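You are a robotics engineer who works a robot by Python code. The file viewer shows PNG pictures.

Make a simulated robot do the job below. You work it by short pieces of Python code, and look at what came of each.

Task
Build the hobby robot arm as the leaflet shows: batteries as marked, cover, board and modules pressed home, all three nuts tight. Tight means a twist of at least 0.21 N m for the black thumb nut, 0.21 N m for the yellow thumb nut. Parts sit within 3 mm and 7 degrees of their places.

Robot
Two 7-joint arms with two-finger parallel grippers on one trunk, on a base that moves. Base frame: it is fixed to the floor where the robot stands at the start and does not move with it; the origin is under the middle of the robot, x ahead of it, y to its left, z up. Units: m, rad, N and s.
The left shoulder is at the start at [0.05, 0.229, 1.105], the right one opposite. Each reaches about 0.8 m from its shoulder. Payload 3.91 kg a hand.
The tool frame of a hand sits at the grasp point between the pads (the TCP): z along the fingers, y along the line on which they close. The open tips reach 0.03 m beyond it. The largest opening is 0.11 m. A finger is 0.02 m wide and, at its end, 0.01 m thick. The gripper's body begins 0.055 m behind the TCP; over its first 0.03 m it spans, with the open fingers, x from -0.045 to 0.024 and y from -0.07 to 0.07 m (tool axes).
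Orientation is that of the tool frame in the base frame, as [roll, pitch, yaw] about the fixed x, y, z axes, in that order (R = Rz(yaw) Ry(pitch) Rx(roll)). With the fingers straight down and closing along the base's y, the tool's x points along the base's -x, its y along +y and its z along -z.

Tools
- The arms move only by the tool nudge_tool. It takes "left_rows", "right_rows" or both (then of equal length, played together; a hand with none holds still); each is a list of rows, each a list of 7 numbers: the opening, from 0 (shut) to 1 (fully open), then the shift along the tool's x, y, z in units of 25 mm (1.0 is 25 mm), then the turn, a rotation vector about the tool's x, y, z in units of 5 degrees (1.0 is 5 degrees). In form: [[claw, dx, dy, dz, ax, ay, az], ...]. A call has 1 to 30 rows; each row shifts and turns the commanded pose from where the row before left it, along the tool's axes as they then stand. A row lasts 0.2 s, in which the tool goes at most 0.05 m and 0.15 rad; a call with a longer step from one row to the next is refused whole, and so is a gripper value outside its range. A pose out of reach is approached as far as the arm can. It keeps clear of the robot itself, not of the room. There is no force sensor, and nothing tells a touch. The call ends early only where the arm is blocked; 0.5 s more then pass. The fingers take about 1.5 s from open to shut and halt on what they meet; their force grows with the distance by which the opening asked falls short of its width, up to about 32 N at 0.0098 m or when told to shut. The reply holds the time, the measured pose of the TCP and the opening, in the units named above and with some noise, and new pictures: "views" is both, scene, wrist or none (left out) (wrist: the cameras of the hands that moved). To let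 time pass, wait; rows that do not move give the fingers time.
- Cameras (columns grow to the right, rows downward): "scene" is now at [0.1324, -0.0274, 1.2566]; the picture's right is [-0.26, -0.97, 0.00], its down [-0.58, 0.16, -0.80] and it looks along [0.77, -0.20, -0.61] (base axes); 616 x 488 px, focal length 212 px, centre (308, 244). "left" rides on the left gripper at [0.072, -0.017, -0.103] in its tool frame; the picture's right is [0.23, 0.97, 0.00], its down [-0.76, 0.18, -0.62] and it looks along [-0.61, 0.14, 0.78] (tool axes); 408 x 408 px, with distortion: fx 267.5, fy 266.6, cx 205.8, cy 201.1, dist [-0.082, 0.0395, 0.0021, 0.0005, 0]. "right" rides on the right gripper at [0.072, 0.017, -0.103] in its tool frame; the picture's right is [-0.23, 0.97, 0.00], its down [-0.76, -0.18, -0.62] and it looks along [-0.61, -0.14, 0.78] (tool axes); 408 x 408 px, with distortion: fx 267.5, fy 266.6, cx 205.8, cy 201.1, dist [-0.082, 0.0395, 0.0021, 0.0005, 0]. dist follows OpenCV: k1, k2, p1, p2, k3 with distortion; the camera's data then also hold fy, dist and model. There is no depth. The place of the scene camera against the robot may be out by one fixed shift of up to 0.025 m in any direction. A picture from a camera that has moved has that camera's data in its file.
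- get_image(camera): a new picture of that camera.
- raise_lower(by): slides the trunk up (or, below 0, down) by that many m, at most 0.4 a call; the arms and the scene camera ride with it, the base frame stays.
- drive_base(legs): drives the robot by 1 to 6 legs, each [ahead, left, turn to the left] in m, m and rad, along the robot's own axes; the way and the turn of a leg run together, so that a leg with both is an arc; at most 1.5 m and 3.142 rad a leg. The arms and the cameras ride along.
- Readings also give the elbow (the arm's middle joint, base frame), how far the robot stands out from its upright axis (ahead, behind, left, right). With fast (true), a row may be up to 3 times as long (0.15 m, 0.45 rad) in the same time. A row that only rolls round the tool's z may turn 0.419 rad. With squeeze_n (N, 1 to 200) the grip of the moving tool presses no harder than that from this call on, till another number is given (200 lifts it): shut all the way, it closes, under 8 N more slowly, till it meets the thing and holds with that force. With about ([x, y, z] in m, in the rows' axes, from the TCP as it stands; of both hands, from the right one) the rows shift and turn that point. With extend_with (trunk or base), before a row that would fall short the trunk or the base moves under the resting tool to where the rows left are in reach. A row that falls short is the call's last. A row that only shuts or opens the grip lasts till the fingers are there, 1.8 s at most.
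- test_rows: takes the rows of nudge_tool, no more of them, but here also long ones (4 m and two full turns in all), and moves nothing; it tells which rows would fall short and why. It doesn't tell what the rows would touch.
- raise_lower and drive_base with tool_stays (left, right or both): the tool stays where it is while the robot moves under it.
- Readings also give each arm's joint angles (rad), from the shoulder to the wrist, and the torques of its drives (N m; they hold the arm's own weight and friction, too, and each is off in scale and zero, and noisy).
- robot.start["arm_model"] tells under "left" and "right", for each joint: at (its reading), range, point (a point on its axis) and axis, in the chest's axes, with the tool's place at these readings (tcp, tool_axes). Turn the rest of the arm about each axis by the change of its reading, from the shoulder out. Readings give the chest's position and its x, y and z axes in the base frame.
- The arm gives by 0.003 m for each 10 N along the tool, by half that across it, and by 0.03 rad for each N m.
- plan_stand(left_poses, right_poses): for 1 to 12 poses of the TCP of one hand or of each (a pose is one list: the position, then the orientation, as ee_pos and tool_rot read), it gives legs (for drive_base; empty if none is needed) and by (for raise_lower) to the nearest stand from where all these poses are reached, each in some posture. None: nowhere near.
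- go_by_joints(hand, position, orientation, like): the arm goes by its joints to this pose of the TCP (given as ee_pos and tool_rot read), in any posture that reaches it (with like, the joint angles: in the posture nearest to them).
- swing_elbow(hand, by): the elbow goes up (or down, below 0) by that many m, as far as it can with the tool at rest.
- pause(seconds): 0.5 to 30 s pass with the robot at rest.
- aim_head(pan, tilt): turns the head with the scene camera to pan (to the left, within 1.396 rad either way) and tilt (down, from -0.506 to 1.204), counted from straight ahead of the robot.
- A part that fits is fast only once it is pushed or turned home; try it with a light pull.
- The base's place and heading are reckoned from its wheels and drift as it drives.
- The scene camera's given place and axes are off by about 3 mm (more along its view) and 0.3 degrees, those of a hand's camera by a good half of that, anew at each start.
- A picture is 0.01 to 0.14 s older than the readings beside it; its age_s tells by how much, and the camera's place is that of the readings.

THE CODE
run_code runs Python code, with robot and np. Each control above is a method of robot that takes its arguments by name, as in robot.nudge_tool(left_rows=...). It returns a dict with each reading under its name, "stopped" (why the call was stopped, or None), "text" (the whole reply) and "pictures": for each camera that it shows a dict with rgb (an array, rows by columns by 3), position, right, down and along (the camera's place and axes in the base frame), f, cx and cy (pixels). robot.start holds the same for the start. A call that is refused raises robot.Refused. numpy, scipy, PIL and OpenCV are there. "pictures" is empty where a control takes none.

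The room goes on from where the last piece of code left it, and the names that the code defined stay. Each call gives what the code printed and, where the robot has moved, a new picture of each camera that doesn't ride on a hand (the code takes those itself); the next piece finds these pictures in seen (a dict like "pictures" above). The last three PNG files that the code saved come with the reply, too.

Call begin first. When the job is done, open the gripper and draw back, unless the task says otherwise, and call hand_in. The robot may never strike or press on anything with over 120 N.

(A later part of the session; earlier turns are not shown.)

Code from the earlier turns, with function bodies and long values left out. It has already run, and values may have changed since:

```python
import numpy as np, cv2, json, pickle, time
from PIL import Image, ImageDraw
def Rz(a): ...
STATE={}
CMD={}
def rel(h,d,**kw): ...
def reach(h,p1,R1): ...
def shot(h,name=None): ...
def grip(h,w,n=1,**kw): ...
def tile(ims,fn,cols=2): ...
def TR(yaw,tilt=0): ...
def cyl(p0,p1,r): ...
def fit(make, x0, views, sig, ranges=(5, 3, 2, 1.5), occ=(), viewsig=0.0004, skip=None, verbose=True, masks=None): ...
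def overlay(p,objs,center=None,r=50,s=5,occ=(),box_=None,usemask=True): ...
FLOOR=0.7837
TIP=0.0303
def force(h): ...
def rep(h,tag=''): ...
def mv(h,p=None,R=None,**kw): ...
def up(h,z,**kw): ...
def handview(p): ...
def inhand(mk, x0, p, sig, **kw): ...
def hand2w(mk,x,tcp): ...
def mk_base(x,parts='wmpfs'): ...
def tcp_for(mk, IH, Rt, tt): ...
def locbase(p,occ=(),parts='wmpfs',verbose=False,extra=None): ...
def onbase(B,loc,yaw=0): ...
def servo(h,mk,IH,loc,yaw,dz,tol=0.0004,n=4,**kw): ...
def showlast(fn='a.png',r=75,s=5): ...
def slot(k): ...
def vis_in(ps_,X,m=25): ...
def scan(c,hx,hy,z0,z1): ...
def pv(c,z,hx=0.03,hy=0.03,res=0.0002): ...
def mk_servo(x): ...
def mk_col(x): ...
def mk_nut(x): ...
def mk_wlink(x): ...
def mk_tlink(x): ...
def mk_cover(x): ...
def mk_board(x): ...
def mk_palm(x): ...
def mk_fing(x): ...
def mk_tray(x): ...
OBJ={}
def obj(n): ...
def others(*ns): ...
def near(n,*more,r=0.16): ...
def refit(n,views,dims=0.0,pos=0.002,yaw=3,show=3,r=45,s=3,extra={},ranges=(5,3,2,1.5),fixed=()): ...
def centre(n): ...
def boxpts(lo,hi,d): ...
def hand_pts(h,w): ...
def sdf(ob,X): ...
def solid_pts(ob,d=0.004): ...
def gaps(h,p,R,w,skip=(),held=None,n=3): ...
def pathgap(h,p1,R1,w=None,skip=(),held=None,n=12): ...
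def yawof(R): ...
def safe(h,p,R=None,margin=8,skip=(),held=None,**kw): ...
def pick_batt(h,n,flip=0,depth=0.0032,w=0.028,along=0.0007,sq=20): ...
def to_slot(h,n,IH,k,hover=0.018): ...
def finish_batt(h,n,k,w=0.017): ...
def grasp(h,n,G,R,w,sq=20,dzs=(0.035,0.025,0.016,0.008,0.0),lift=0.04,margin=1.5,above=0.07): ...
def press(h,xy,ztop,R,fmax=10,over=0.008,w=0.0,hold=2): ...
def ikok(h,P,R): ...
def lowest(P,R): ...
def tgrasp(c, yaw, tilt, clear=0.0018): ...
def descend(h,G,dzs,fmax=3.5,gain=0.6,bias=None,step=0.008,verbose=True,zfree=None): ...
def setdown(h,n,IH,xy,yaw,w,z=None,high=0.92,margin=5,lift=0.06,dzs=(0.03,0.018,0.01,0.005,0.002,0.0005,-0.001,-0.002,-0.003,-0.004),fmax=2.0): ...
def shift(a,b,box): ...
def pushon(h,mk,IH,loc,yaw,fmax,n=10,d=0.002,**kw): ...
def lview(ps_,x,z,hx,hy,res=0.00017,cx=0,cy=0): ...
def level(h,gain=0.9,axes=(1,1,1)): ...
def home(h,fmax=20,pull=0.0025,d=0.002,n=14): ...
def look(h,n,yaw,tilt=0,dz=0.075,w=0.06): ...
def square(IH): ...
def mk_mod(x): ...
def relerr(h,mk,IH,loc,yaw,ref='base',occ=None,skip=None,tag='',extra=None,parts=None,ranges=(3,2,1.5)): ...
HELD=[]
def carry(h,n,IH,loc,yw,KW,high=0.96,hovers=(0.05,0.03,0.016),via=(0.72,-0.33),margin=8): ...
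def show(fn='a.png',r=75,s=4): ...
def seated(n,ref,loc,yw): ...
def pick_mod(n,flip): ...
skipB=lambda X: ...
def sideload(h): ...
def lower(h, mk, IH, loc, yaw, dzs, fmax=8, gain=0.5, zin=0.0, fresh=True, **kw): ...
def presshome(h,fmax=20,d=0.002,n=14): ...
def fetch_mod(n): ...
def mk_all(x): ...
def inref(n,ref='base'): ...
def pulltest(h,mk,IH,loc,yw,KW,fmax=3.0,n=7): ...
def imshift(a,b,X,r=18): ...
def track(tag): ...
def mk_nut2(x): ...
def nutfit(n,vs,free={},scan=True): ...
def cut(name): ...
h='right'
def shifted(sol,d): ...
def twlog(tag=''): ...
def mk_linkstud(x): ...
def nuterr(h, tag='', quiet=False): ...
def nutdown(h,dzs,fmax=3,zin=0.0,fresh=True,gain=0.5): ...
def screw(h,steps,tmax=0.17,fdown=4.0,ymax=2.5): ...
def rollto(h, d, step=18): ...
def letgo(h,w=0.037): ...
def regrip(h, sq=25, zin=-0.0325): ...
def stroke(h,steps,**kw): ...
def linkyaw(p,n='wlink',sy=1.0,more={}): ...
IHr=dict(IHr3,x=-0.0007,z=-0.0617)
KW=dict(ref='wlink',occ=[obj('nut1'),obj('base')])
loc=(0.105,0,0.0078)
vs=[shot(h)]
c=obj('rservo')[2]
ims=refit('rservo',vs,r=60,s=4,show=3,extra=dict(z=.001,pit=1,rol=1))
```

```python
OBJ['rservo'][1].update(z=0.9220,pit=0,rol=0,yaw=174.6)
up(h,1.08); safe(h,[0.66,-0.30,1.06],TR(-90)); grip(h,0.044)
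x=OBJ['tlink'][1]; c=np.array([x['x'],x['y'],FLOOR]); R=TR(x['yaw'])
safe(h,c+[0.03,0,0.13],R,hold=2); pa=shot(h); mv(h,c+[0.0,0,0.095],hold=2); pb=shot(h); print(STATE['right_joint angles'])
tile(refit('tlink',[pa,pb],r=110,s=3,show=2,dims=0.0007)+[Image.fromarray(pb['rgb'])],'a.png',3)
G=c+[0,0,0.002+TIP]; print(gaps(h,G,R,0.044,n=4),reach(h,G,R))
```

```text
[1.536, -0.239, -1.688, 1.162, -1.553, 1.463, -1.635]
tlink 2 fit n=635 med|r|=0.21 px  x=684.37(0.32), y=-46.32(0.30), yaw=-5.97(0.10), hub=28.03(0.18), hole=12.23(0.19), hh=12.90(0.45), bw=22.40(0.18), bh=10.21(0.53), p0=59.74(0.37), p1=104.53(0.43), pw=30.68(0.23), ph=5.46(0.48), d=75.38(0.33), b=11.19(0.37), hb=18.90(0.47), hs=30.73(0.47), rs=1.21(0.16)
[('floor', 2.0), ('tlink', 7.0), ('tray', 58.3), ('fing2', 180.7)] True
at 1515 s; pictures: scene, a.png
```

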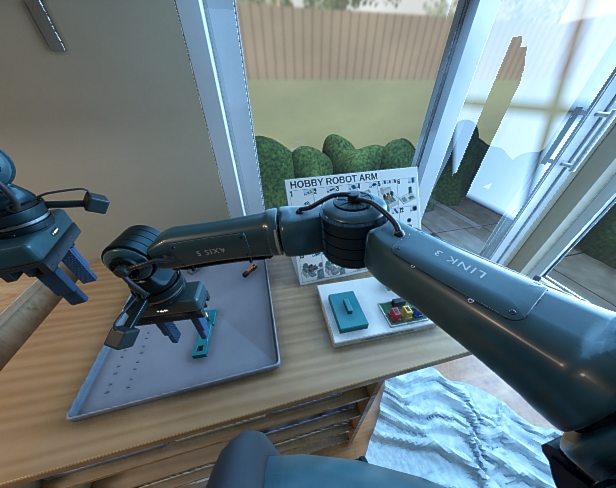

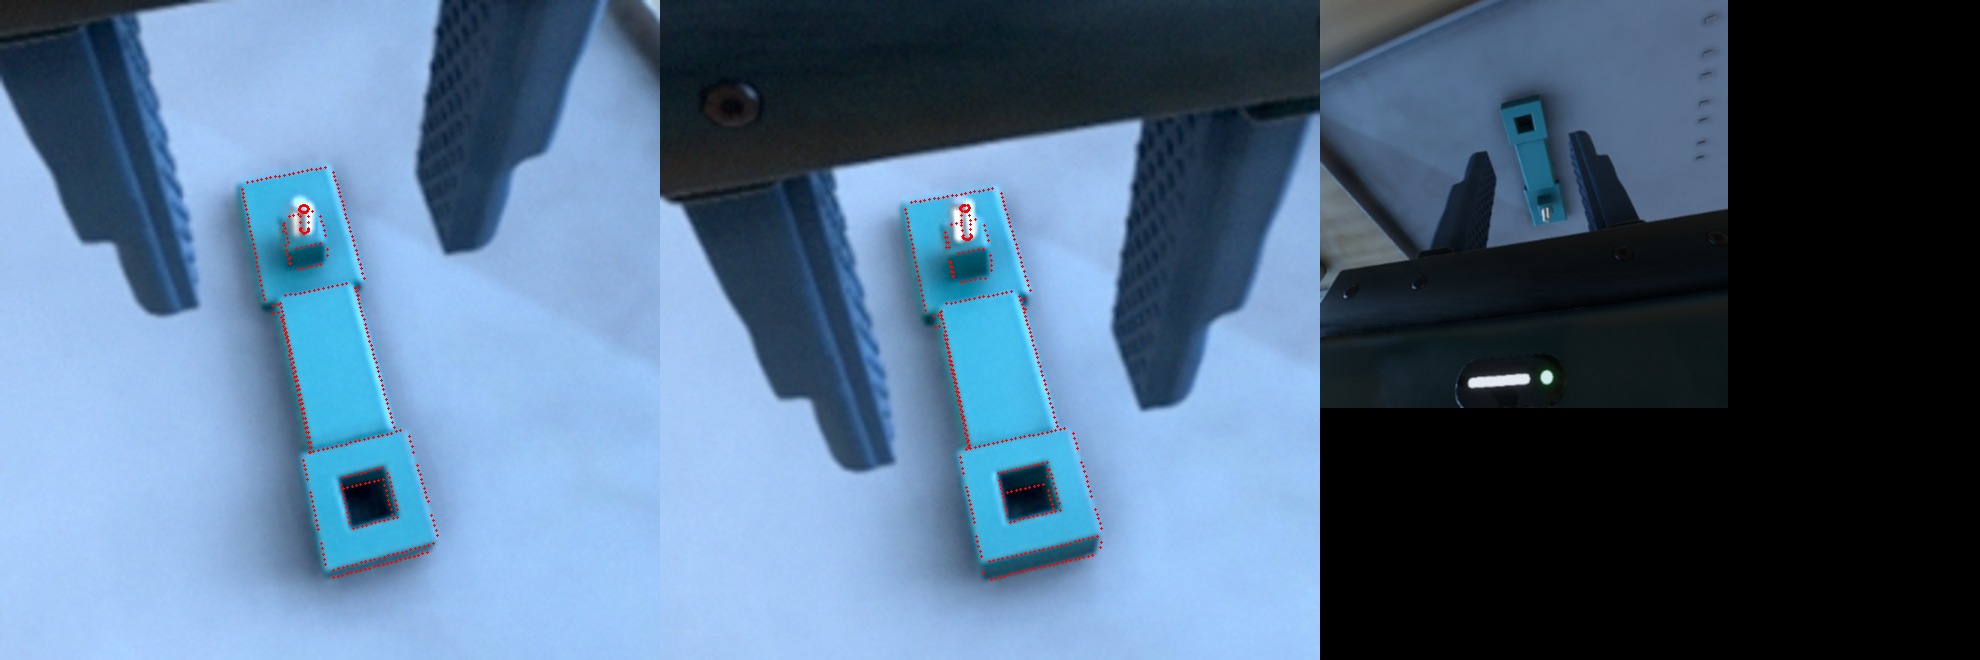

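```python
print({k:v for k,v in STATE.items() if 'elbow' in k})
x=OBJ['tlink'][1]; x.update(rs=0.002,hs=0.0335); R=TR(x['yaw']); hub=np.array([x['x'],x['y'],x['z']])
G=hub+Rz(x['yaw'])@[0.002,0,0.002+TIP]
IHt=grasp(h,'tlink',G,R,0.044,sq=30,above=0.045,lift=0.05)
p=rep(h); up(h,0.92); p2=rep(h)
IHt2,q=inhand(mk_tlink,IHt,[p,p2],dict(x=.001,y=.001,z=.001,yaw=1,pit=1.5,rol=1))
IHt3,q=inhand(mk_tlink,square(IHt),[p,p2],dict(x=.001,z=.0004))
tile([overlay(q,[mk_tlink(IHt2)],r=70,s=4),overlay(q,[mk_tlink(IHt3)],r=70,s=4)],'a.png')
```

```text
{'left_elbow': [0.4989, 0.2781, 1.1877], 'right_elbow': [0.6174, -0.3337, 1.0966]}
gaps [('floor', 2.0), ('tlink', 8.0), ('tray', 60.7), ('fing2', 178.4)]
dz=35.0 off [ 1.5  2.3 -4.9] lag 0.0 F [0. 0. 0.]
dz=25.0 off [ 1.4  0.5 -1.4] lag 0.5 F [-0.2  0.2  0.2]
dz=16.0 off [-0.1  0.4 -1.7] lag -0.8 F [0.4 0.2 1.6]
dz=8.0 off [ 0.1  0.1 -1.9] lag -1.0 F [-0.1  0.2  0.6]
dz=0.0 off [-0.1  0.  -1.5] lag -0.3 F [-0.2  0.1  0.3]
closed 0.0266
expected in hand [ -1.6   0.2 -30.9] [ 0.1 -0.4  0.1]
 right tcp [686.7 -47.4 865.9] err [ 2.   0.8 -4.1] rot [-0.14  0.57 -0.16] open 26.6 F [ 0.3 -0.3  1.8]
 right tcp [687.5 -48.1 915.2] err [ 2.9  0.1 -4.8] rot [-0.18  0.48 -0.12] open 26.6 F [ 1.  -0.5  1. ]
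fit n=227 med|r|=0.28 px  x=-2.21(0.29), y=0.37(0.18), z=-30.47(0.57), yaw=0.67(0.25), pit=0.09(0.66), rol=0.47(0.72)
fit n=226 med|r|=0.56 px  x=-2.00(0.17), z=-30.94(0.33)
at 1523 s; pictures: scene, a.png
```

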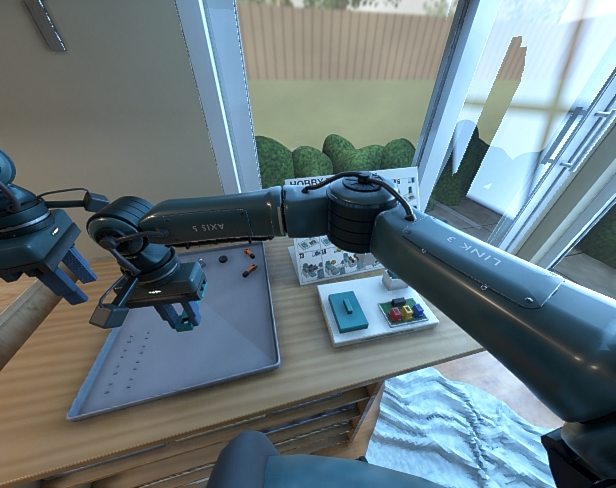

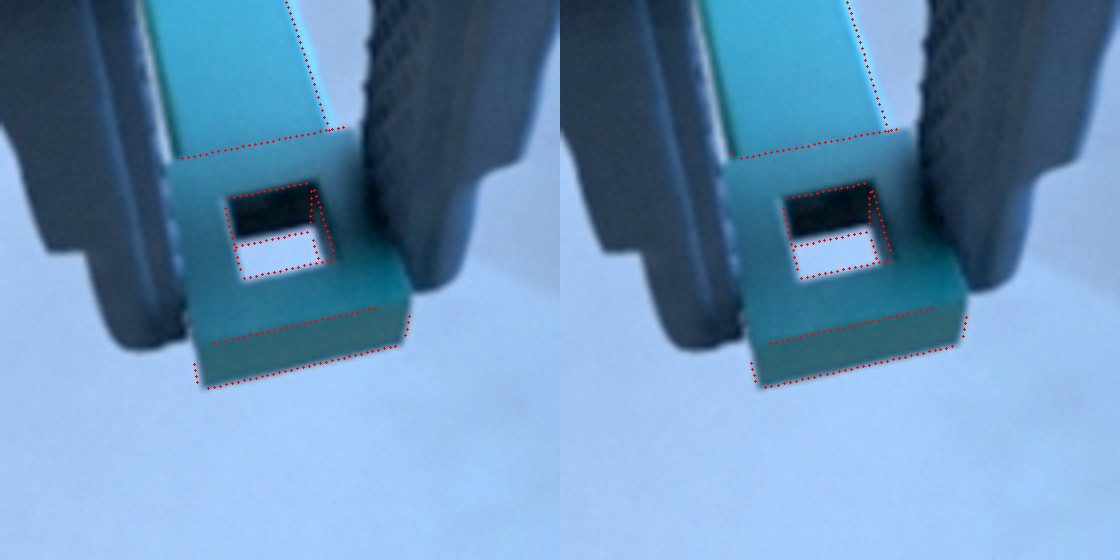

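```python
IHt=dict(IHt3,x=-0.0020,y=0.00015,z=-0.0308,yaw=0.2)
HELD[:]=['tlink']; held=(mk_tlink,IHt)
up(h,1.0); safe(h,[0.68,-0.20,1.06],TR(-95),skip=('tlink',),held=held,margin=10); safe(h,[0.70,-0.30,1.07],TR(-185),skip=('tlink',),held=held,margin=10)
KW=dict(ref='rservo',extra=inref('wlink','rservo'),occ=[obj('nut1'),obj('base')])
loc=(0,0,0.0424)
carry(h,'tlink',IHt,loc,0,KW,high=1.07,hovers=(0.065,0.048,0.036),via=None)
print(STATE['right_joint angles'])
show(r=90)
```

```text
target [ 0.7408 -0.4443  0.9952] 174.4 [('rservo', 6.6), ('wlink', 15.3), ('nut1', 70.3), ('bservo', 77.3)]
 part-target [ 3.35  1.57 63.1 ] deg [-0.17  0.44  0.08] | ref d -0.2 -0.0 0.1 0.02 | tcp-cmd [ 3.5  1.4 -1.8] F [2.2 0.2 1.1]
 part-target [ 1.47  1.25 46.34] deg [-0.15  0.4   0.1 ] | ref d -0.2 -0.4 -0.3 0.02 | tcp-cmd [ 3.2  1.5 -2.9] F [ 2.6 -0.6  0.5]
 part-target [ 0.32  0.51 34.68] deg [-0.17  0.44  0.1 ] | ref d -0.6 -0.1 -0.1 0.04 | tcp-cmd [ 2.4  1.7 -3.2] F [1.7 0.  1.2]
 part-target [ 0.16  0.58 34.85] deg [-0.28 -0.11 -0.42] | ref d -0.8 -0.5 -0.0 0.03 | tcp-cmd [ 2.1  1.6 -2.9] F [ 1.9 -0.4  1.4]
[1.997, 0.855, -1.791, 1.689, -1.29, 1.646, 0.916]
at 1535 s; pictures: scene, a.png
```

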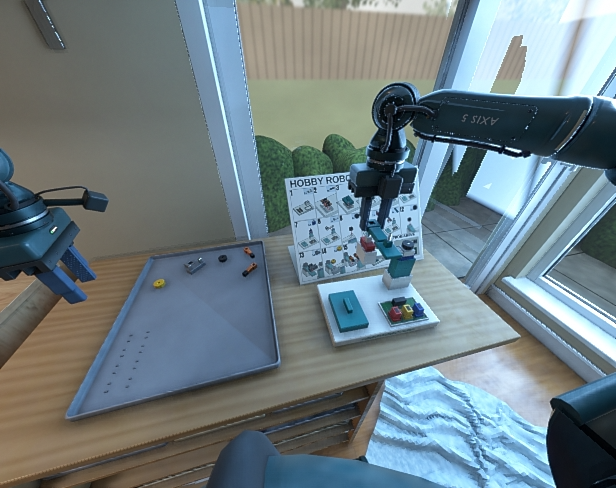

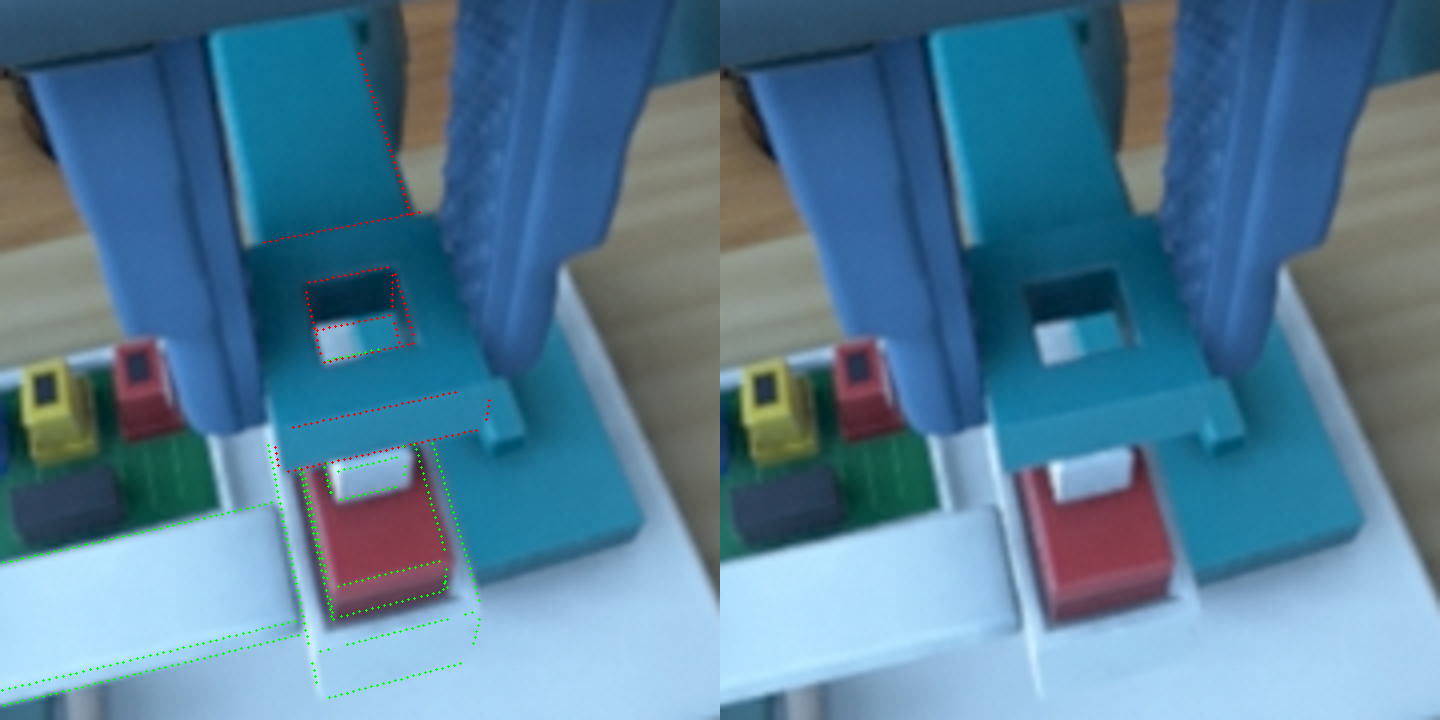

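```python
e=lower(h,mk_tlink,IHt,loc,0,[0.028,0.021,0.016,0.0135,0.012,0.0105,0.009,0.007],fmax=2.2,zin=0.0115,**KW)
show(r=70,s=5)
```

```text
part-target [ 0.15  0.58 34.84] deg [-0.28 -0.11 -0.42] | ref d -0.8 -0.5 -0.0 0.03 | tcp-cmd [ 2.1  1.6 -2.9] F [ 1.9 -0.4  1.4]
dz=28.0 part-target [ 0.26 -1.33 28.37] deg [-0.26 -0.05 -0.43] | ref d -0.7 0.2 -0.4 0.03 | tcp-cmd [ 2.2  0.6 -2.9] F [-0.4  0.4 -0.5]
dz=21.0 part-target [-0.66  0.9  20.2 ] deg [-0.36 -0.07 -0.36] | ref d -0.2 -0.6 -0.1 -0.00 | tcp-cmd [ 1.9  1.5 -3.9] F [ 0.5  0.2 -0.8]
dz=16.0 part-target [ 0.48  0.45 16.36] deg [-0.32 -0.08 -0.38] | ref d -0.1 -0.4 -0.1 0.02 | tcp-cmd [ 2.8  1.6 -2.7] F [ 0.2 -0.1 -0.1]
dz=13.5 part-target [-0.33  0.52 13.53] deg [-0.27 -0.19 -0.4 ] | ref d -0.2 0.1 -0.3 0.03 | tcp-cmd [ 2.1  2.4 -3.2] F [-0.5  0.1  0.1]
dz=12.0 part-target [-0.3  -0.28 12.28] deg [-0.16 -0.12 -0.43] | ref d 0.8 0.5 -0.2 0.03 | tcp-cmd [ 3.   2.2 -2.9] F [-0.5  0.5 -0.2]
dz=10.5 part-target [-0.38 -0.18 10.51] deg [-0.21 -0.16 -0.41] | ref d -0.2 0.6 -0.6 0.04 | tcp-cmd [ 1.8  2.4 -3.6] F [-0.3 -0.2 -1.8]
dz=9.0 part-target [0.14 0.42 8.64] deg [-0.34 -0.07 -0.51] | ref d -0.6 -0.2 -0.2 0.09 | tcp-cmd [ 2.   2.3 -3.5] F [-0.4  0.1 -0.4]
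dz=7.0 part-target [-0.04  0.39  6.11] deg [-0.34 -0.07 -0.47] | ref d -1.0 -0.0 -0.6 0.13 | tcp-cmd [ 1.5  2.5 -4.4] F [-0.2  0.1 -0.1]
at 1540 s; pictures: scene, a.png
```

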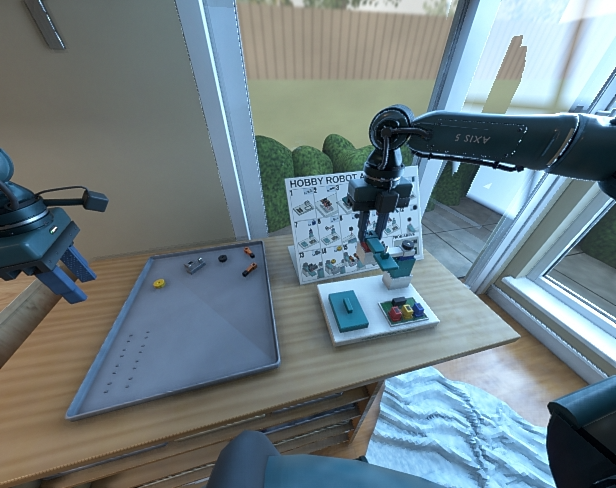

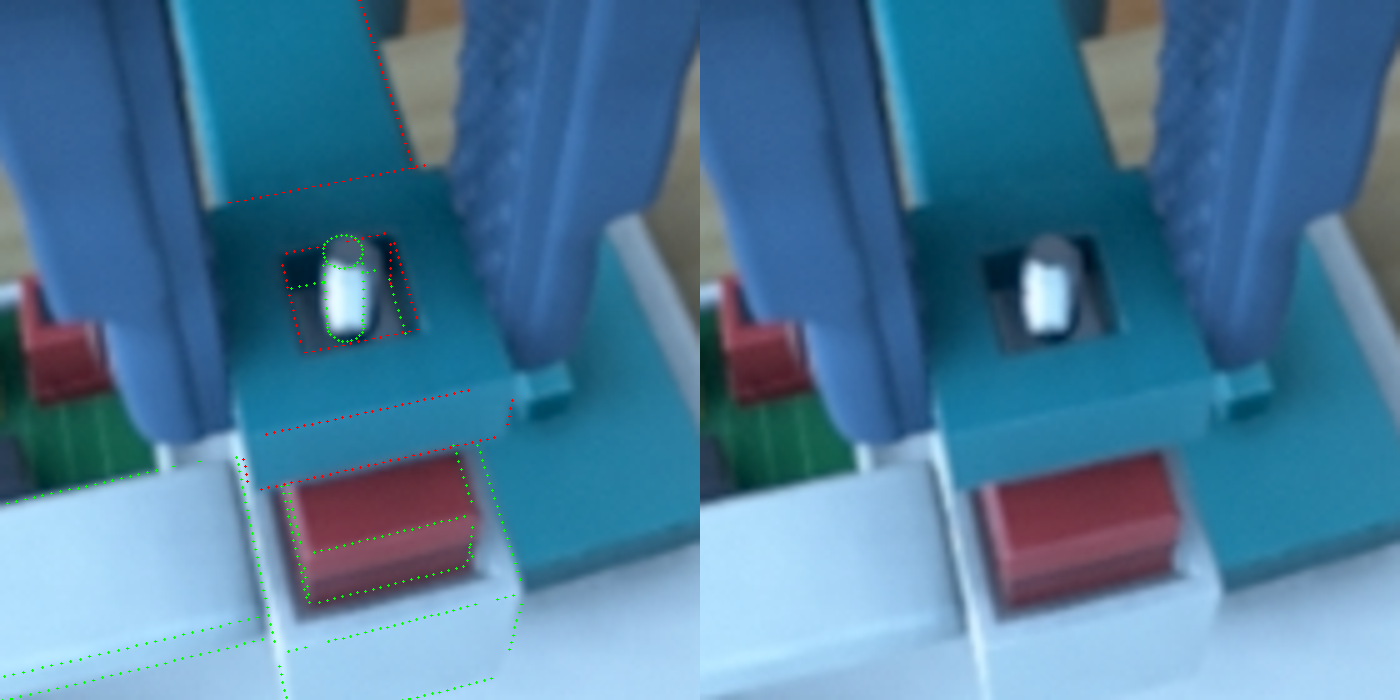

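```python
e=lower(h,mk_tlink,IHt,loc,0,[0.005,0.003,0.0015,0.0,-0.0015,-0.003,-0.0045,-0.006],fmax=3.5,zin=0.0115,fresh=False,**KW)
show(r=70,s=5)
```

```text
part-target [-0.05  0.4   6.13] deg [-0.34 -0.07 -0.46] | ref d -1.0 -0.0 -0.6 0.12 | tcp-cmd [ 1.5  2.5 -4.4] F [-0.2  0.1 -0.1]
dz=5.0 part-target [0.11 0.41 5.12] deg [-0.29 -0.05 -0.54] | ref d -0.5 -0.1 -0.5 0.15 | tcp-cmd [ 2.2  2.3 -3.3] F [-0.5  0.1  0.5]
dz=3.0 part-target [0.19 0.42 3.29] deg [-0.31 -0.06 -0.52] | ref d -0.4 -0.6 0.2 0.16 | tcp-cmd [ 2.3  1.9 -2.4] F [-0.1  0.  -0.3]
dz=1.5 part-target [0.2  0.44 1.55] deg [-0.31 -0.09 -0.54] | ref d -1.3 -0.7 0.2 0.17 | tcp-cmd [ 1.4  1.8 -2.7] F [-0.4  0.2 -0.3]
dz=0.0 part-target [0.1  0.44 0.44] deg [-0.3  -0.11 -0.48] | ref d -0.6 0.3 -0.2 0.14 | tcp-cmd [ 1.9  2.8 -2.6] F [-0.9 -0.1 -0.2]
dz=-1.5 part-target [ 0.17  0.47 -0.13] deg [-0.32 -0.09 -0.28] | ref d 0.3 -0.2 -0.1 -0.06 | tcp-cmd [ 2.9  2.3 -1.6] F [ 0.1 -0.4 -2.4]
dz=-3.0 part-target [ 0.07  0.49 -0.44] deg [-0.24 -0.21 -0.22] | ref d 0.3 0.0 -0.2 -0.08 | tcp-cmd [ 2.8  2.5 -0.5] F [-0.1 -1.5 -5.8]
at 1543 s; pictures: scene, a.png
```

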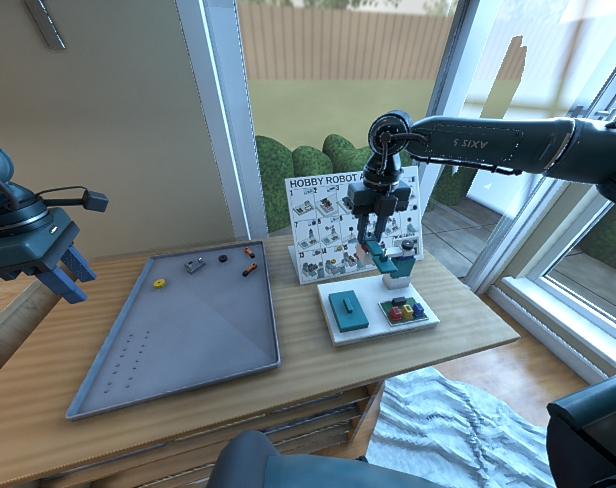

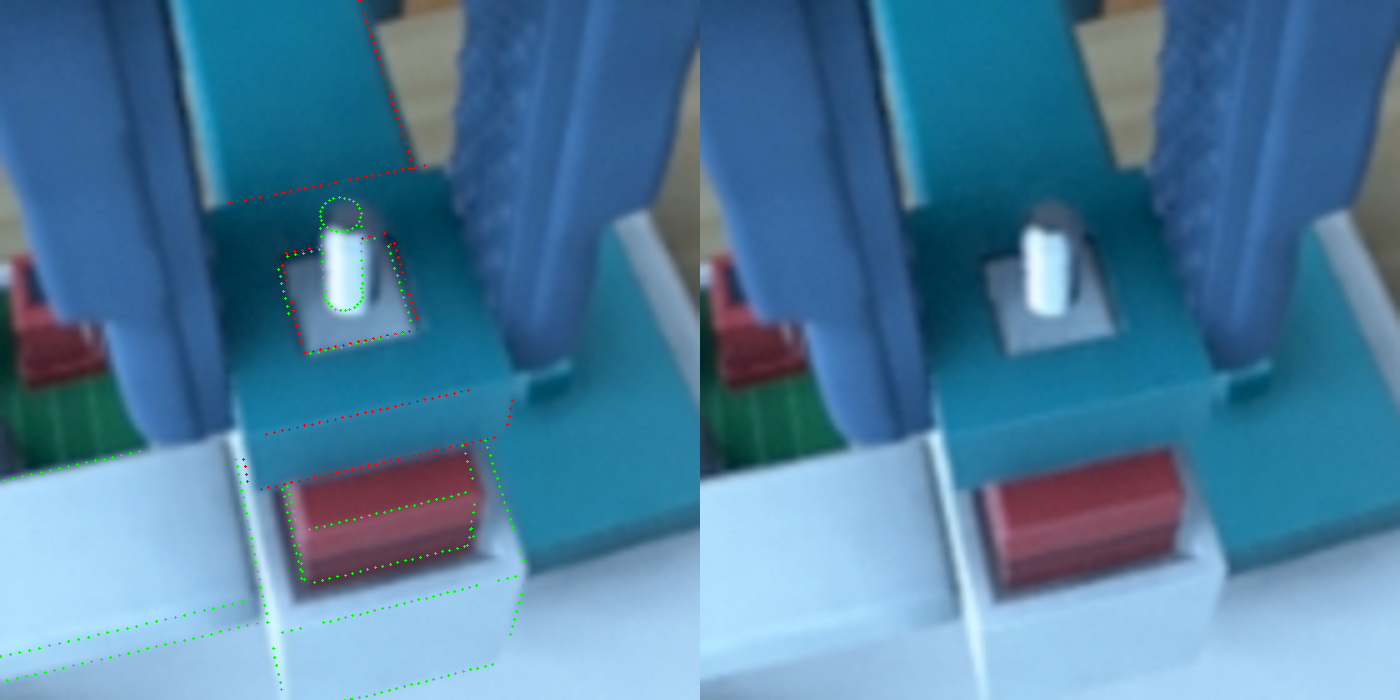

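```python
rel(h,[0,0,0.0022],quiet=True,hold=1); grip(h,0.031,2); grip(h,0.046,2)
seated('tlink','rservo',(0,0,0.0422),0)
up(h,CMD[h][0][2]+0.05,step=0.01,hold=2); grip(h,0.06); vs=[shot(h)]
c=obj('tlink')[2]
for yw in (-95,-5):
    safe(h,c+[0,0,0.085],TR(yw),hold=3); vs.append(shot(h))
def mk_tlinkstud(x):
    sol,R,t=mk_tlink(x); top=np.array([x['sx'],x['sy'],x['sz']]); a=R.T@[0,0,1.]
    return sol+[cyl(top-a*0.0145,top,0.0022)],R,t
x0=dict(OBJ['tlink'][1],sx=0,sy=0,sz=0.0266,pit=2.0)
X2,vv=fit(mk_tlinkstud,x0,vs,dict(x=.001,y=.001,z=.001,yaw=1.5,pit=1.5,rol=1,sx=.001,sy=.001,sz=.001),occ=[obj('rservo'),obj('wlink')],ranges=(5,3,2,1.5))
sol,R_,t_=mk_tlinkstud(X2); print('stud top',t_+R_@[X2['sx'],X2['sy'],X2['sz']])
OBJ['tlink']=(mk_tlink,{k:X2[k] for k in OBJ['tlink'][1]})
refit('wlink',vs,show=0,extra=dict(z=.0005,pit=1,rol=1))
tile([overlay(v,[mk_tlinkstud(X2)],center=t_+[-0.02,0,0.015],r=100,s=3) for v in vv],'a.png',3)
```

```text
fit n=980 med|r|=0.33 px  x=743.18(0.25), y=-443.29(0.24), z=963.92(0.36), yaw=174.49(0.08), pit=0.69(0.20), rol=-0.43(0.34), sx=-0.06(0.18), sy=-0.11(0.22), sz=26.24(0.42)
stud top [ 0.7429 -0.4434  0.9902]
wlink 3 fit n=627 med|r|=0.23 px  x=733.74(0.26), y=-549.08(0.28), yaw=84.98(0.10), z=915.66(0.32), pit=0.51(0.20), rol=-0.60(0.33)
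at 1555 s; pictures: scene, a.png
```

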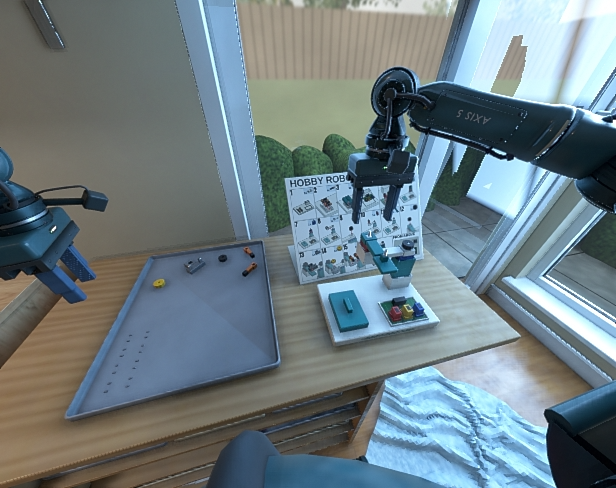

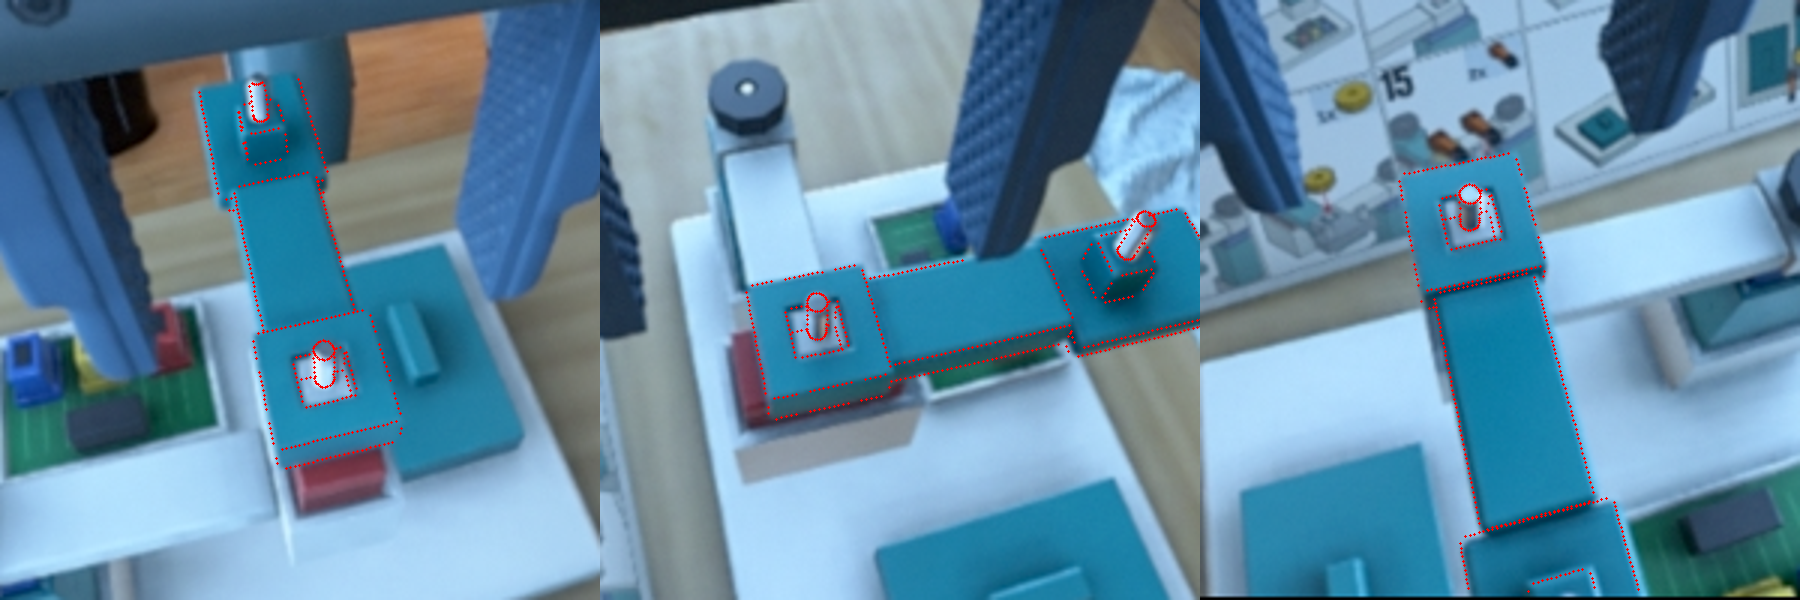

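```python
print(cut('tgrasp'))
up('right',1.10); safe('right',[0.62,-0.58,1.10],TR(-60))
h='left'; grip(h,0.042)
x=OBJ['nut2'][1]; x.update(z=FLOOR+0.0013,h=0.0105,rh=0.0031); c=np.array([x['x'],x['y'],FLOOR+0.008])
safe(h,[0.85,0.0,0.96],TR(150,10)); R=TR(170,22)
for tl in (15,20,25):
    G,Rg=tgrasp(c,170,tl,0.002) if isinstance(tgrasp(c,170,tl,0.002),tuple) else (tgrasp(c,170,tl,0.002),TR(170,tl)); print(tl,G,ikok(h,G,Rg)[0])
safe(h,c-R@[0,0,0.10],R,hold=2); pa=shot(h); mv(h,c-R@[0,0,0.07],hold=2); pb=shot(h)
tile(nutfit('nut2',[pa,pb])+[Image.fromarray(pb['rgb'])],'a.png',3)
```

```text
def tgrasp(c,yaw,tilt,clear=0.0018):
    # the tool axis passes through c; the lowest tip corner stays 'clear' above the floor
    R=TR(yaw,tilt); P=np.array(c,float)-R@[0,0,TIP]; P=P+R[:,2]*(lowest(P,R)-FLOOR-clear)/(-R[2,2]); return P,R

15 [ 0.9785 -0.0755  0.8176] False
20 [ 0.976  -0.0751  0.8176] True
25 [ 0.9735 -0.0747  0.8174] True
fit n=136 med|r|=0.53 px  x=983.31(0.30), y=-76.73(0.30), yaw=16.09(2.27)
at 1564 s; pictures: scene, a.png
```

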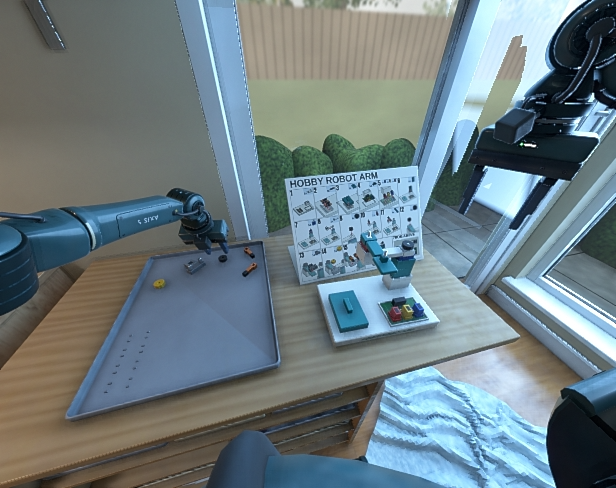

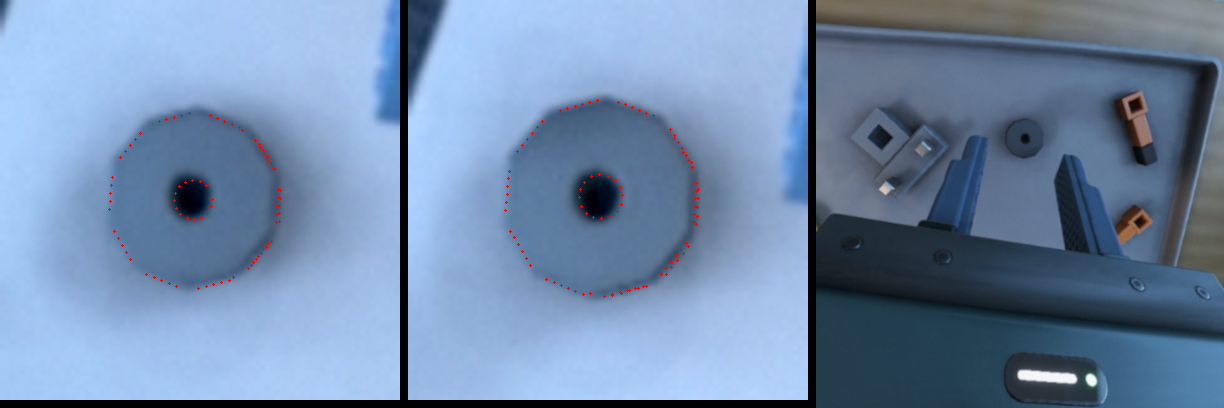

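```python
ims=nutfit('nut2',[pa,pb],free=dict(z=.002),scan=True)
x=OBJ['nut2'][1]; psi=170+((x['yaw']-90-170+18)%36-18); print(psi)
c=np.array([x['x'],x['y'],FLOOR+0.007]); G,R=tgrasp(c,psi,22,0.002); print(G,reach(h,G,R))
IHn=grasp(h,'nut2',G,R,0.040,sq=20,above=0.04,lift=0.04,dzs=(0.028,0.018,0.01,0.004,0.0))
p=rep(h)
IHn2,q=inhand(mk_nut2,IHn,p,dict(x=.001,y=.001,z=.001,yaw=3,pit=2))
tile(ims+[overlay(q,[mk_nut2(IHn2)],r=45,s=5,usemask=False)],'a.png',3)
```

```text
fit n=137 med|r|=0.28 px  x=983.28(0.29), y=-76.42(0.30), yaw=16.53(2.03), z=789.32(1.13)
178.52682719641314
[ 0.9724 -0.0761  0.8175] True
gaps [('floor', 2.0), ('nut2', 6.8), ('palm', 17.9), ('fing1', 42.1)]
dz=28.0 off [3.  1.9 2.8] lag 0.0 F [0. 0. 0.]
dz=18.0 off [1.4 0.3 0.8] lag -0.3 F [ 0.4  0.3 -0.7]
dz=10.0 off [ 0.2 -0.5 -0.4] lag -0.9 F [ 0.6  0.5 -0.9]
dz=4.0 off [ 0.1  0.2 -0.1] lag -0.4 F [ 0.7 -0.1 -1.3]
dz=0.0 off [-0.5 -0.1  0.9] lag 0.7 F [ 0.1  0.3 -0.6]
closed 0.0269
expected in hand [  0.5  -0.3 -31.3] [   7.3   21.  -160.8]
 left tcp [972.4 -76.  857.7] err [2.6 1.  2.3] rot [-0.2  -0.14  0.17] open 26.9 F [-0.8  0.8  1.1]
fit n=68 med|r|=0.20 px  x=0.76(0.39), y=-0.13(0.23), z=-31.48(0.64), yaw=-160.01(2.05), pit=21.74(1.30)
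at 1572 s; pictures: scene, a.png
```

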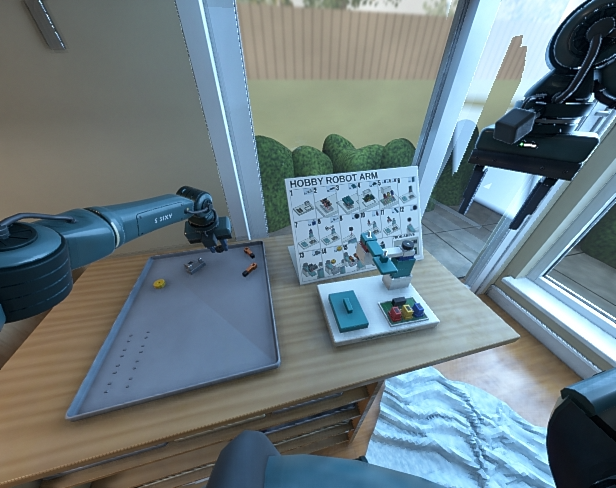

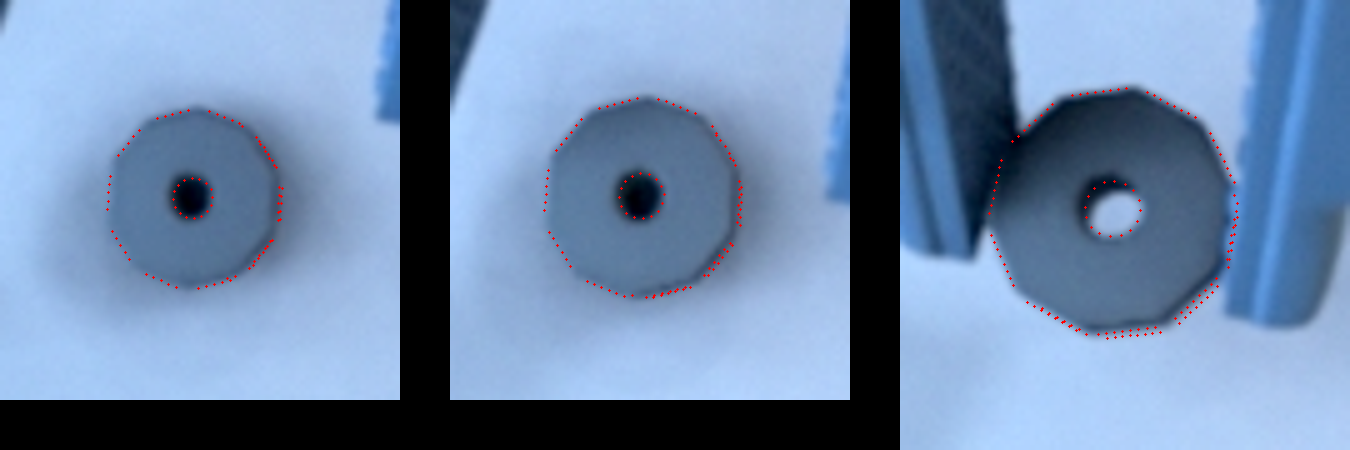

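```python
xn=OBJ['nut2'][1]
p=setdown(h,'nut2',dict(IHn,y=0),(0.77,-0.145),xn['yaw']-36,0.040,high=0.90)
tile(nutfit('nut2',[p],scan=False)+[Image.fromarray(p['rgb'])],'a.png')
```

```text
gaps [('floor', 2.8), ('tray', 33.3), ('fing2', 91.9), ('base', 155.6)]
dz=30.0 off [ 1.  -0.1  0.5] lag 0.0 F [0. 0. 0.]
dz=18.0 off [1.2 0.6 1.7] lag 1.4 F [-1.4  0.8  1. ]
dz=10.0 off [ 0.9 -0.4  1.5] lag 1.2 F [ 0.2 -0.3 -0.7]
dz=5.0 off [0.1 1.  1. ] lag 0.6 F [ 0.1 -0.1  0.1]
dz=2.0 off [ 0.5  0.2 -0.5] lag -0.8 F [-1.5  1.   0.3]
dz=0.5 off [ 0.9 -1.6 -0.9] lag -1.1 F [ 0.1  0.  -0.6]
dz=-1.0 off [ 1.  -0.6  0.6] lag 0.4 F [ 0.8 -1.1 -2.8]
dz=-2.0 off [ 1.  -0.7  1.6] lag 1.4 F [-0.7  0.2 -1.7]
dz=-3.0 off [ 0.9 -0.7  2.6] lag 2.4 F [-1.5  0.8 -2.6]
CONTACT
set down at [ 0.7711 -0.1457  0.789 ]
fit n=69 med|r|=0.22 px  x=770.96(0.40), y=-144.76(0.40), yaw=-19.99(2.41)
at 1584 s; pictures: scene, a.png
```

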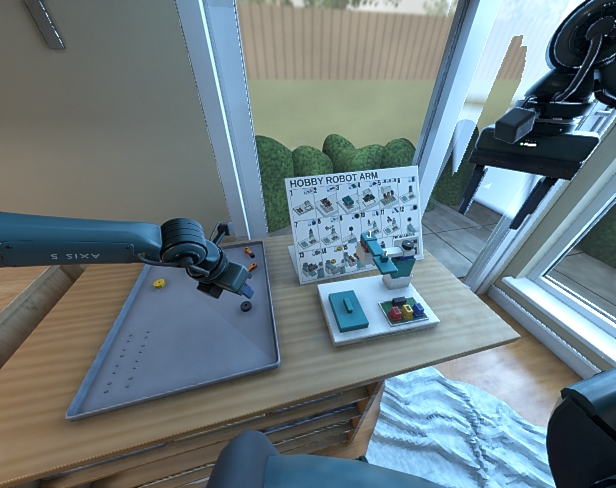

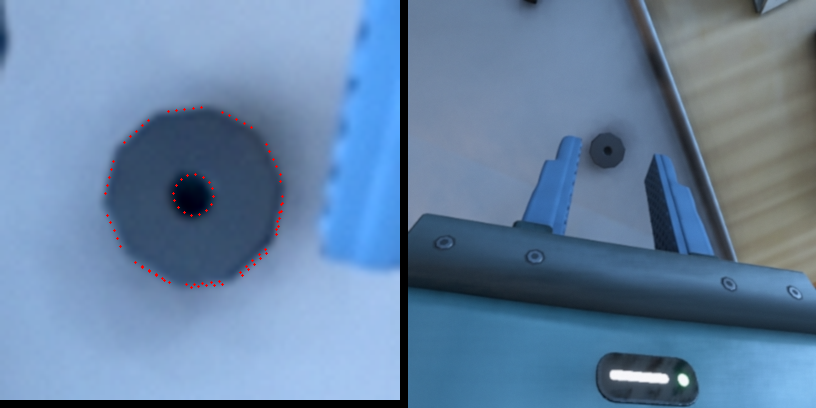

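```python
OBJ['nut2'][1].update(z=FLOOR+0.0018)
x=OBJ['ynut'][1]; x.update(z=FLOOR+0.0018,h=0.0105,rh=0.0031); c=np.array([x['x'],x['y'],FLOOR+0.008])
up(h,0.92); R=TR(175,8)
safe(h,c-R@[0,0,0.10],R,hold=2); pa=shot(h); mv(h,c-R@[0,0,0.07],hold=2); pb=shot(h)
tile(nutfit('ynut',[pa,pb],free=dict(z=.001,a=.0005))+[Image.fromarray(pb['rgb'])],'a.png',3)
```

```text
fit n=134 med|r|=0.24 px  x=913.05(0.38), y=92.51(0.30), yaw=0.77(2.10), z=785.88(0.95), a=13.56(0.12)
at 1588 s; pictures: scene, a.png
```

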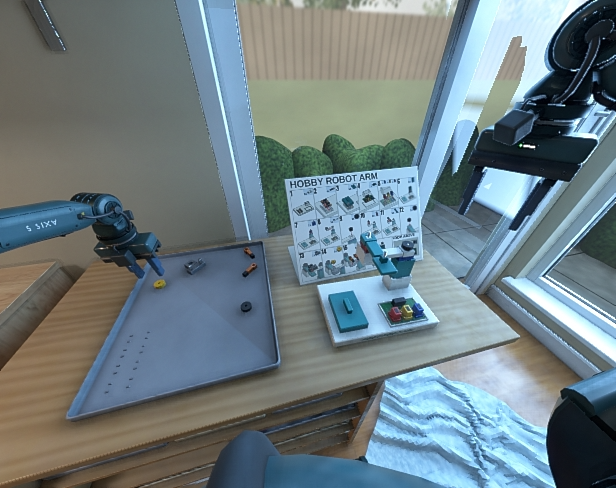

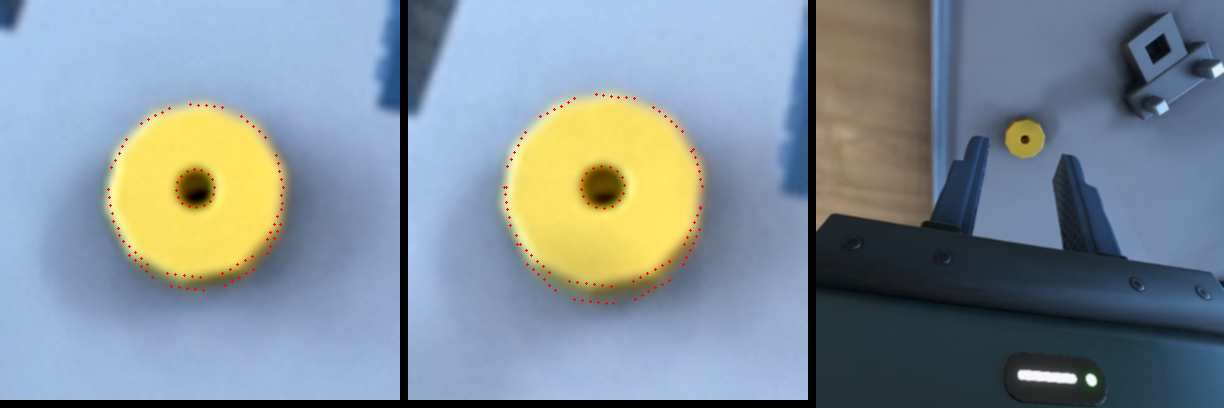

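```python
x=OBJ['ynut'][1]; psi=175+((x['yaw']-90-175+18)%36-18); print(psi)
c=np.array([x['x'],x['y'],FLOOR+0.007]); G,R=tgrasp(c,psi,8,0.0025); print(G,reach(h,G,R))
IHy=grasp(h,'ynut',G,R,0.040,sq=20,above=0.04,lift=0.04,dzs=(0.028,0.018,0.01,0.004,0.0))
p0=rep(h)
IHy2,q=inhand(mk_nut2,IHy,p0,dict(x=.001,y=.001,z=.001,yaw=3,pit=2))
p=setdown(h,'ynut',dict(IHy,y=0),(0.70,-0.145),x['yaw']-36,0.040,high=0.90)
tile([overlay(q,[mk_nut2(IHy2)],r=45,s=5,usemask=False)]+nutfit('ynut',[p],scan=False)+[Image.fromarray(p['rgb'])],'a.png',3)
```

```text
162.77282361958305
[0.9094 0.0936 0.8176] True
gaps [('floor', 2.5), ('ynut', 6.5), ('tray', 22.2), ('palm', 47.5)]
dz=28.0 off [1.8 1.3 2.2] lag 0.0 F [0. 0. 0.]
dz=18.0 off [1.8 0.4 0.5] lag -0.4 F [-0.2  0.5  0.8]
dz=10.0 off [0.8 1.  0.4] lag 0.0 F [-0.6  0.4  1.1]
dz=4.0 off [ 0.4 -0.2  0.2] lag -0.1 F [0.3 1.  0.3]
dz=0.0 off [ 0.6 -0.3  0.5] lag 0.2 F [-0.2  0.4  1.1]
closed 0.0272
expected in hand [  1.6  -0.1 -32.3] [   2.6    7.8 -161.9]
 left tcp [908.8  93.1 859.1] err [2.3 1.2 3.1] rot [-0.06 -0.2   0.04] open 27.2 F [-0.8 -0.   0.7]
fit n=69 med|r|=0.41 px  x=1.11(0.42), y=0.51(0.19), z=-32.53(0.70), yaw=-162.41(2.07), pit=7.94(1.33)
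gaps [('floor', 2.2), ('nut2', 27.5), ('tray', 33.1), ('fing2', 144.8)]
dz=30.0 off [0.8 0.5 2.7] lag 0.0 F [0. 0. 0.]
dz=18.0 off [ 1.2  0.8 -0.4] lag -2.1 F [-0.3  0.3  2. ]
dz=10.0 off [-0.1 -0.1  0.2] lag -0.6 F [-0.6  0.5  1.6]
dz=5.0 off [ 1.3  0.8 -0.1] lag -0.3 F [-0.   0.   1.3]
dz=2.0 off [-0.6 -0.2 -0.1] lag -0.1 F [-0.2  0.1  1.1]
dz=0.5 off [-0.1  0.5 -0.4] lag -0.4 F [ 0.  -0.2  0.4]
dz=-1.0 off [-0.1 -0.3  0.9] lag 0.9 F [ 0.3 -0.2 -0.9]
dz=-2.0 off [-0.1 -0.3  1.9] lag 1.9 F [-0.7 -0.3 -0.8]
dz=-3.0 off [-0.1 -0.3  2.8] lag 2.9 F [-0.6  1.8 -0.9]
CONTACT
set down at [ 0.7001 -0.1454  0.7857]
fit n=72 med|r|=0.28 px  x=701.64(0.40), y=-147.28(0.40), yaw=-34.70(2.47)
at 1608 s; pictures: scene, a.png
```

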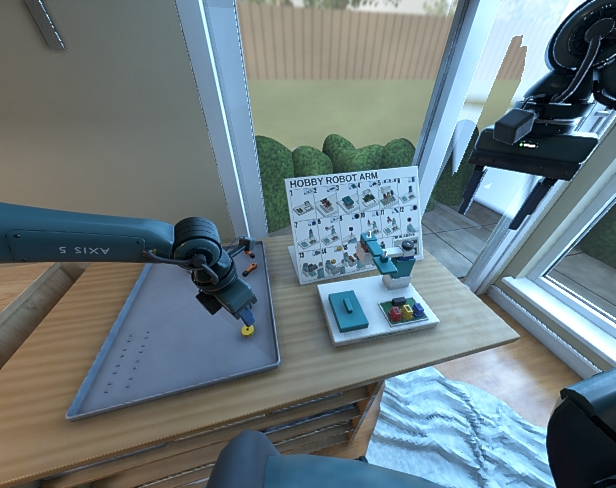

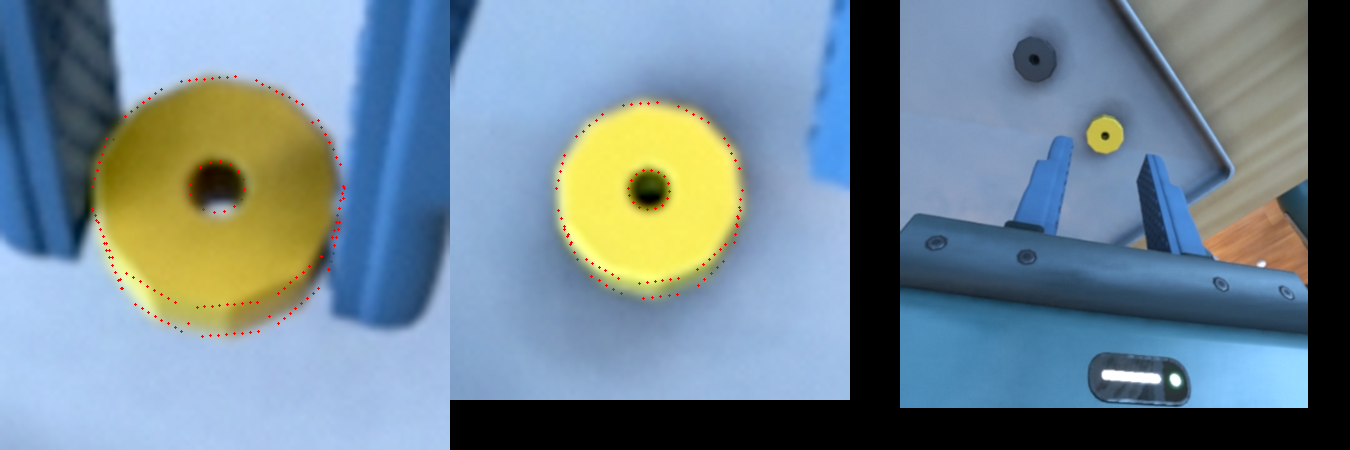

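```python
OBJ['ynut'][1].update(z=FLOOR+0.0018)
x=OBJ['palm'][1]; grip(h,0.064); up(h,0.92)
c=np.array([x['x'],x['y'],FLOOR+0.007])+Rz(x['yaw'])@[0.0106,0,0]; R=TR(x['yaw']-90,25)
safe(h,c-R@[0,0,0.11],R,hold=2); pa=shot(h); mv(h,c-R@[0,0,0.08],hold=2); pb=shot(h)
tile(refit('palm',[pa,pb],r=70,s=4,show=2,pos=0.003,ranges=(7,5,3,2,1.5))+[Image.fromarray(pb['rgb'])],'a.png',3)
x=OBJ['palm'][1]; c=np.array([x['x'],x['y'],FLOOR+0.007])+Rz(x['yaw'])@[0.0106,0,0]
for tl in (20,25,30):
    G,R=tgrasp(c,x['yaw']-90,tl,0.002); print(tl,G,reach(h,G,R),gaps(h,G,R,0.062,n=4))
```

```text
palm 2 fit n=386 med|r|=0.50 px  x=981.80(0.29), y=21.03(0.30), yaw=-136.69(0.28)
20 [0.9674 0.0209 0.8176] True [('floor', 2.0), ('palm', 6.6), ('tray', 35.8), ('fing2', 125.8)]
25 [0.9656 0.0228 0.8174] True [('floor', 2.0), ('palm', 6.6), ('tray', 36.2), ('fing2', 126.7)]
30 [0.9637 0.0248 0.8169] True [('floor', 2.0), ('palm', 6.6), ('tray', 36.7), ('fing2', 127.7)]
at 1613 s; pictures: scene, a.png
```

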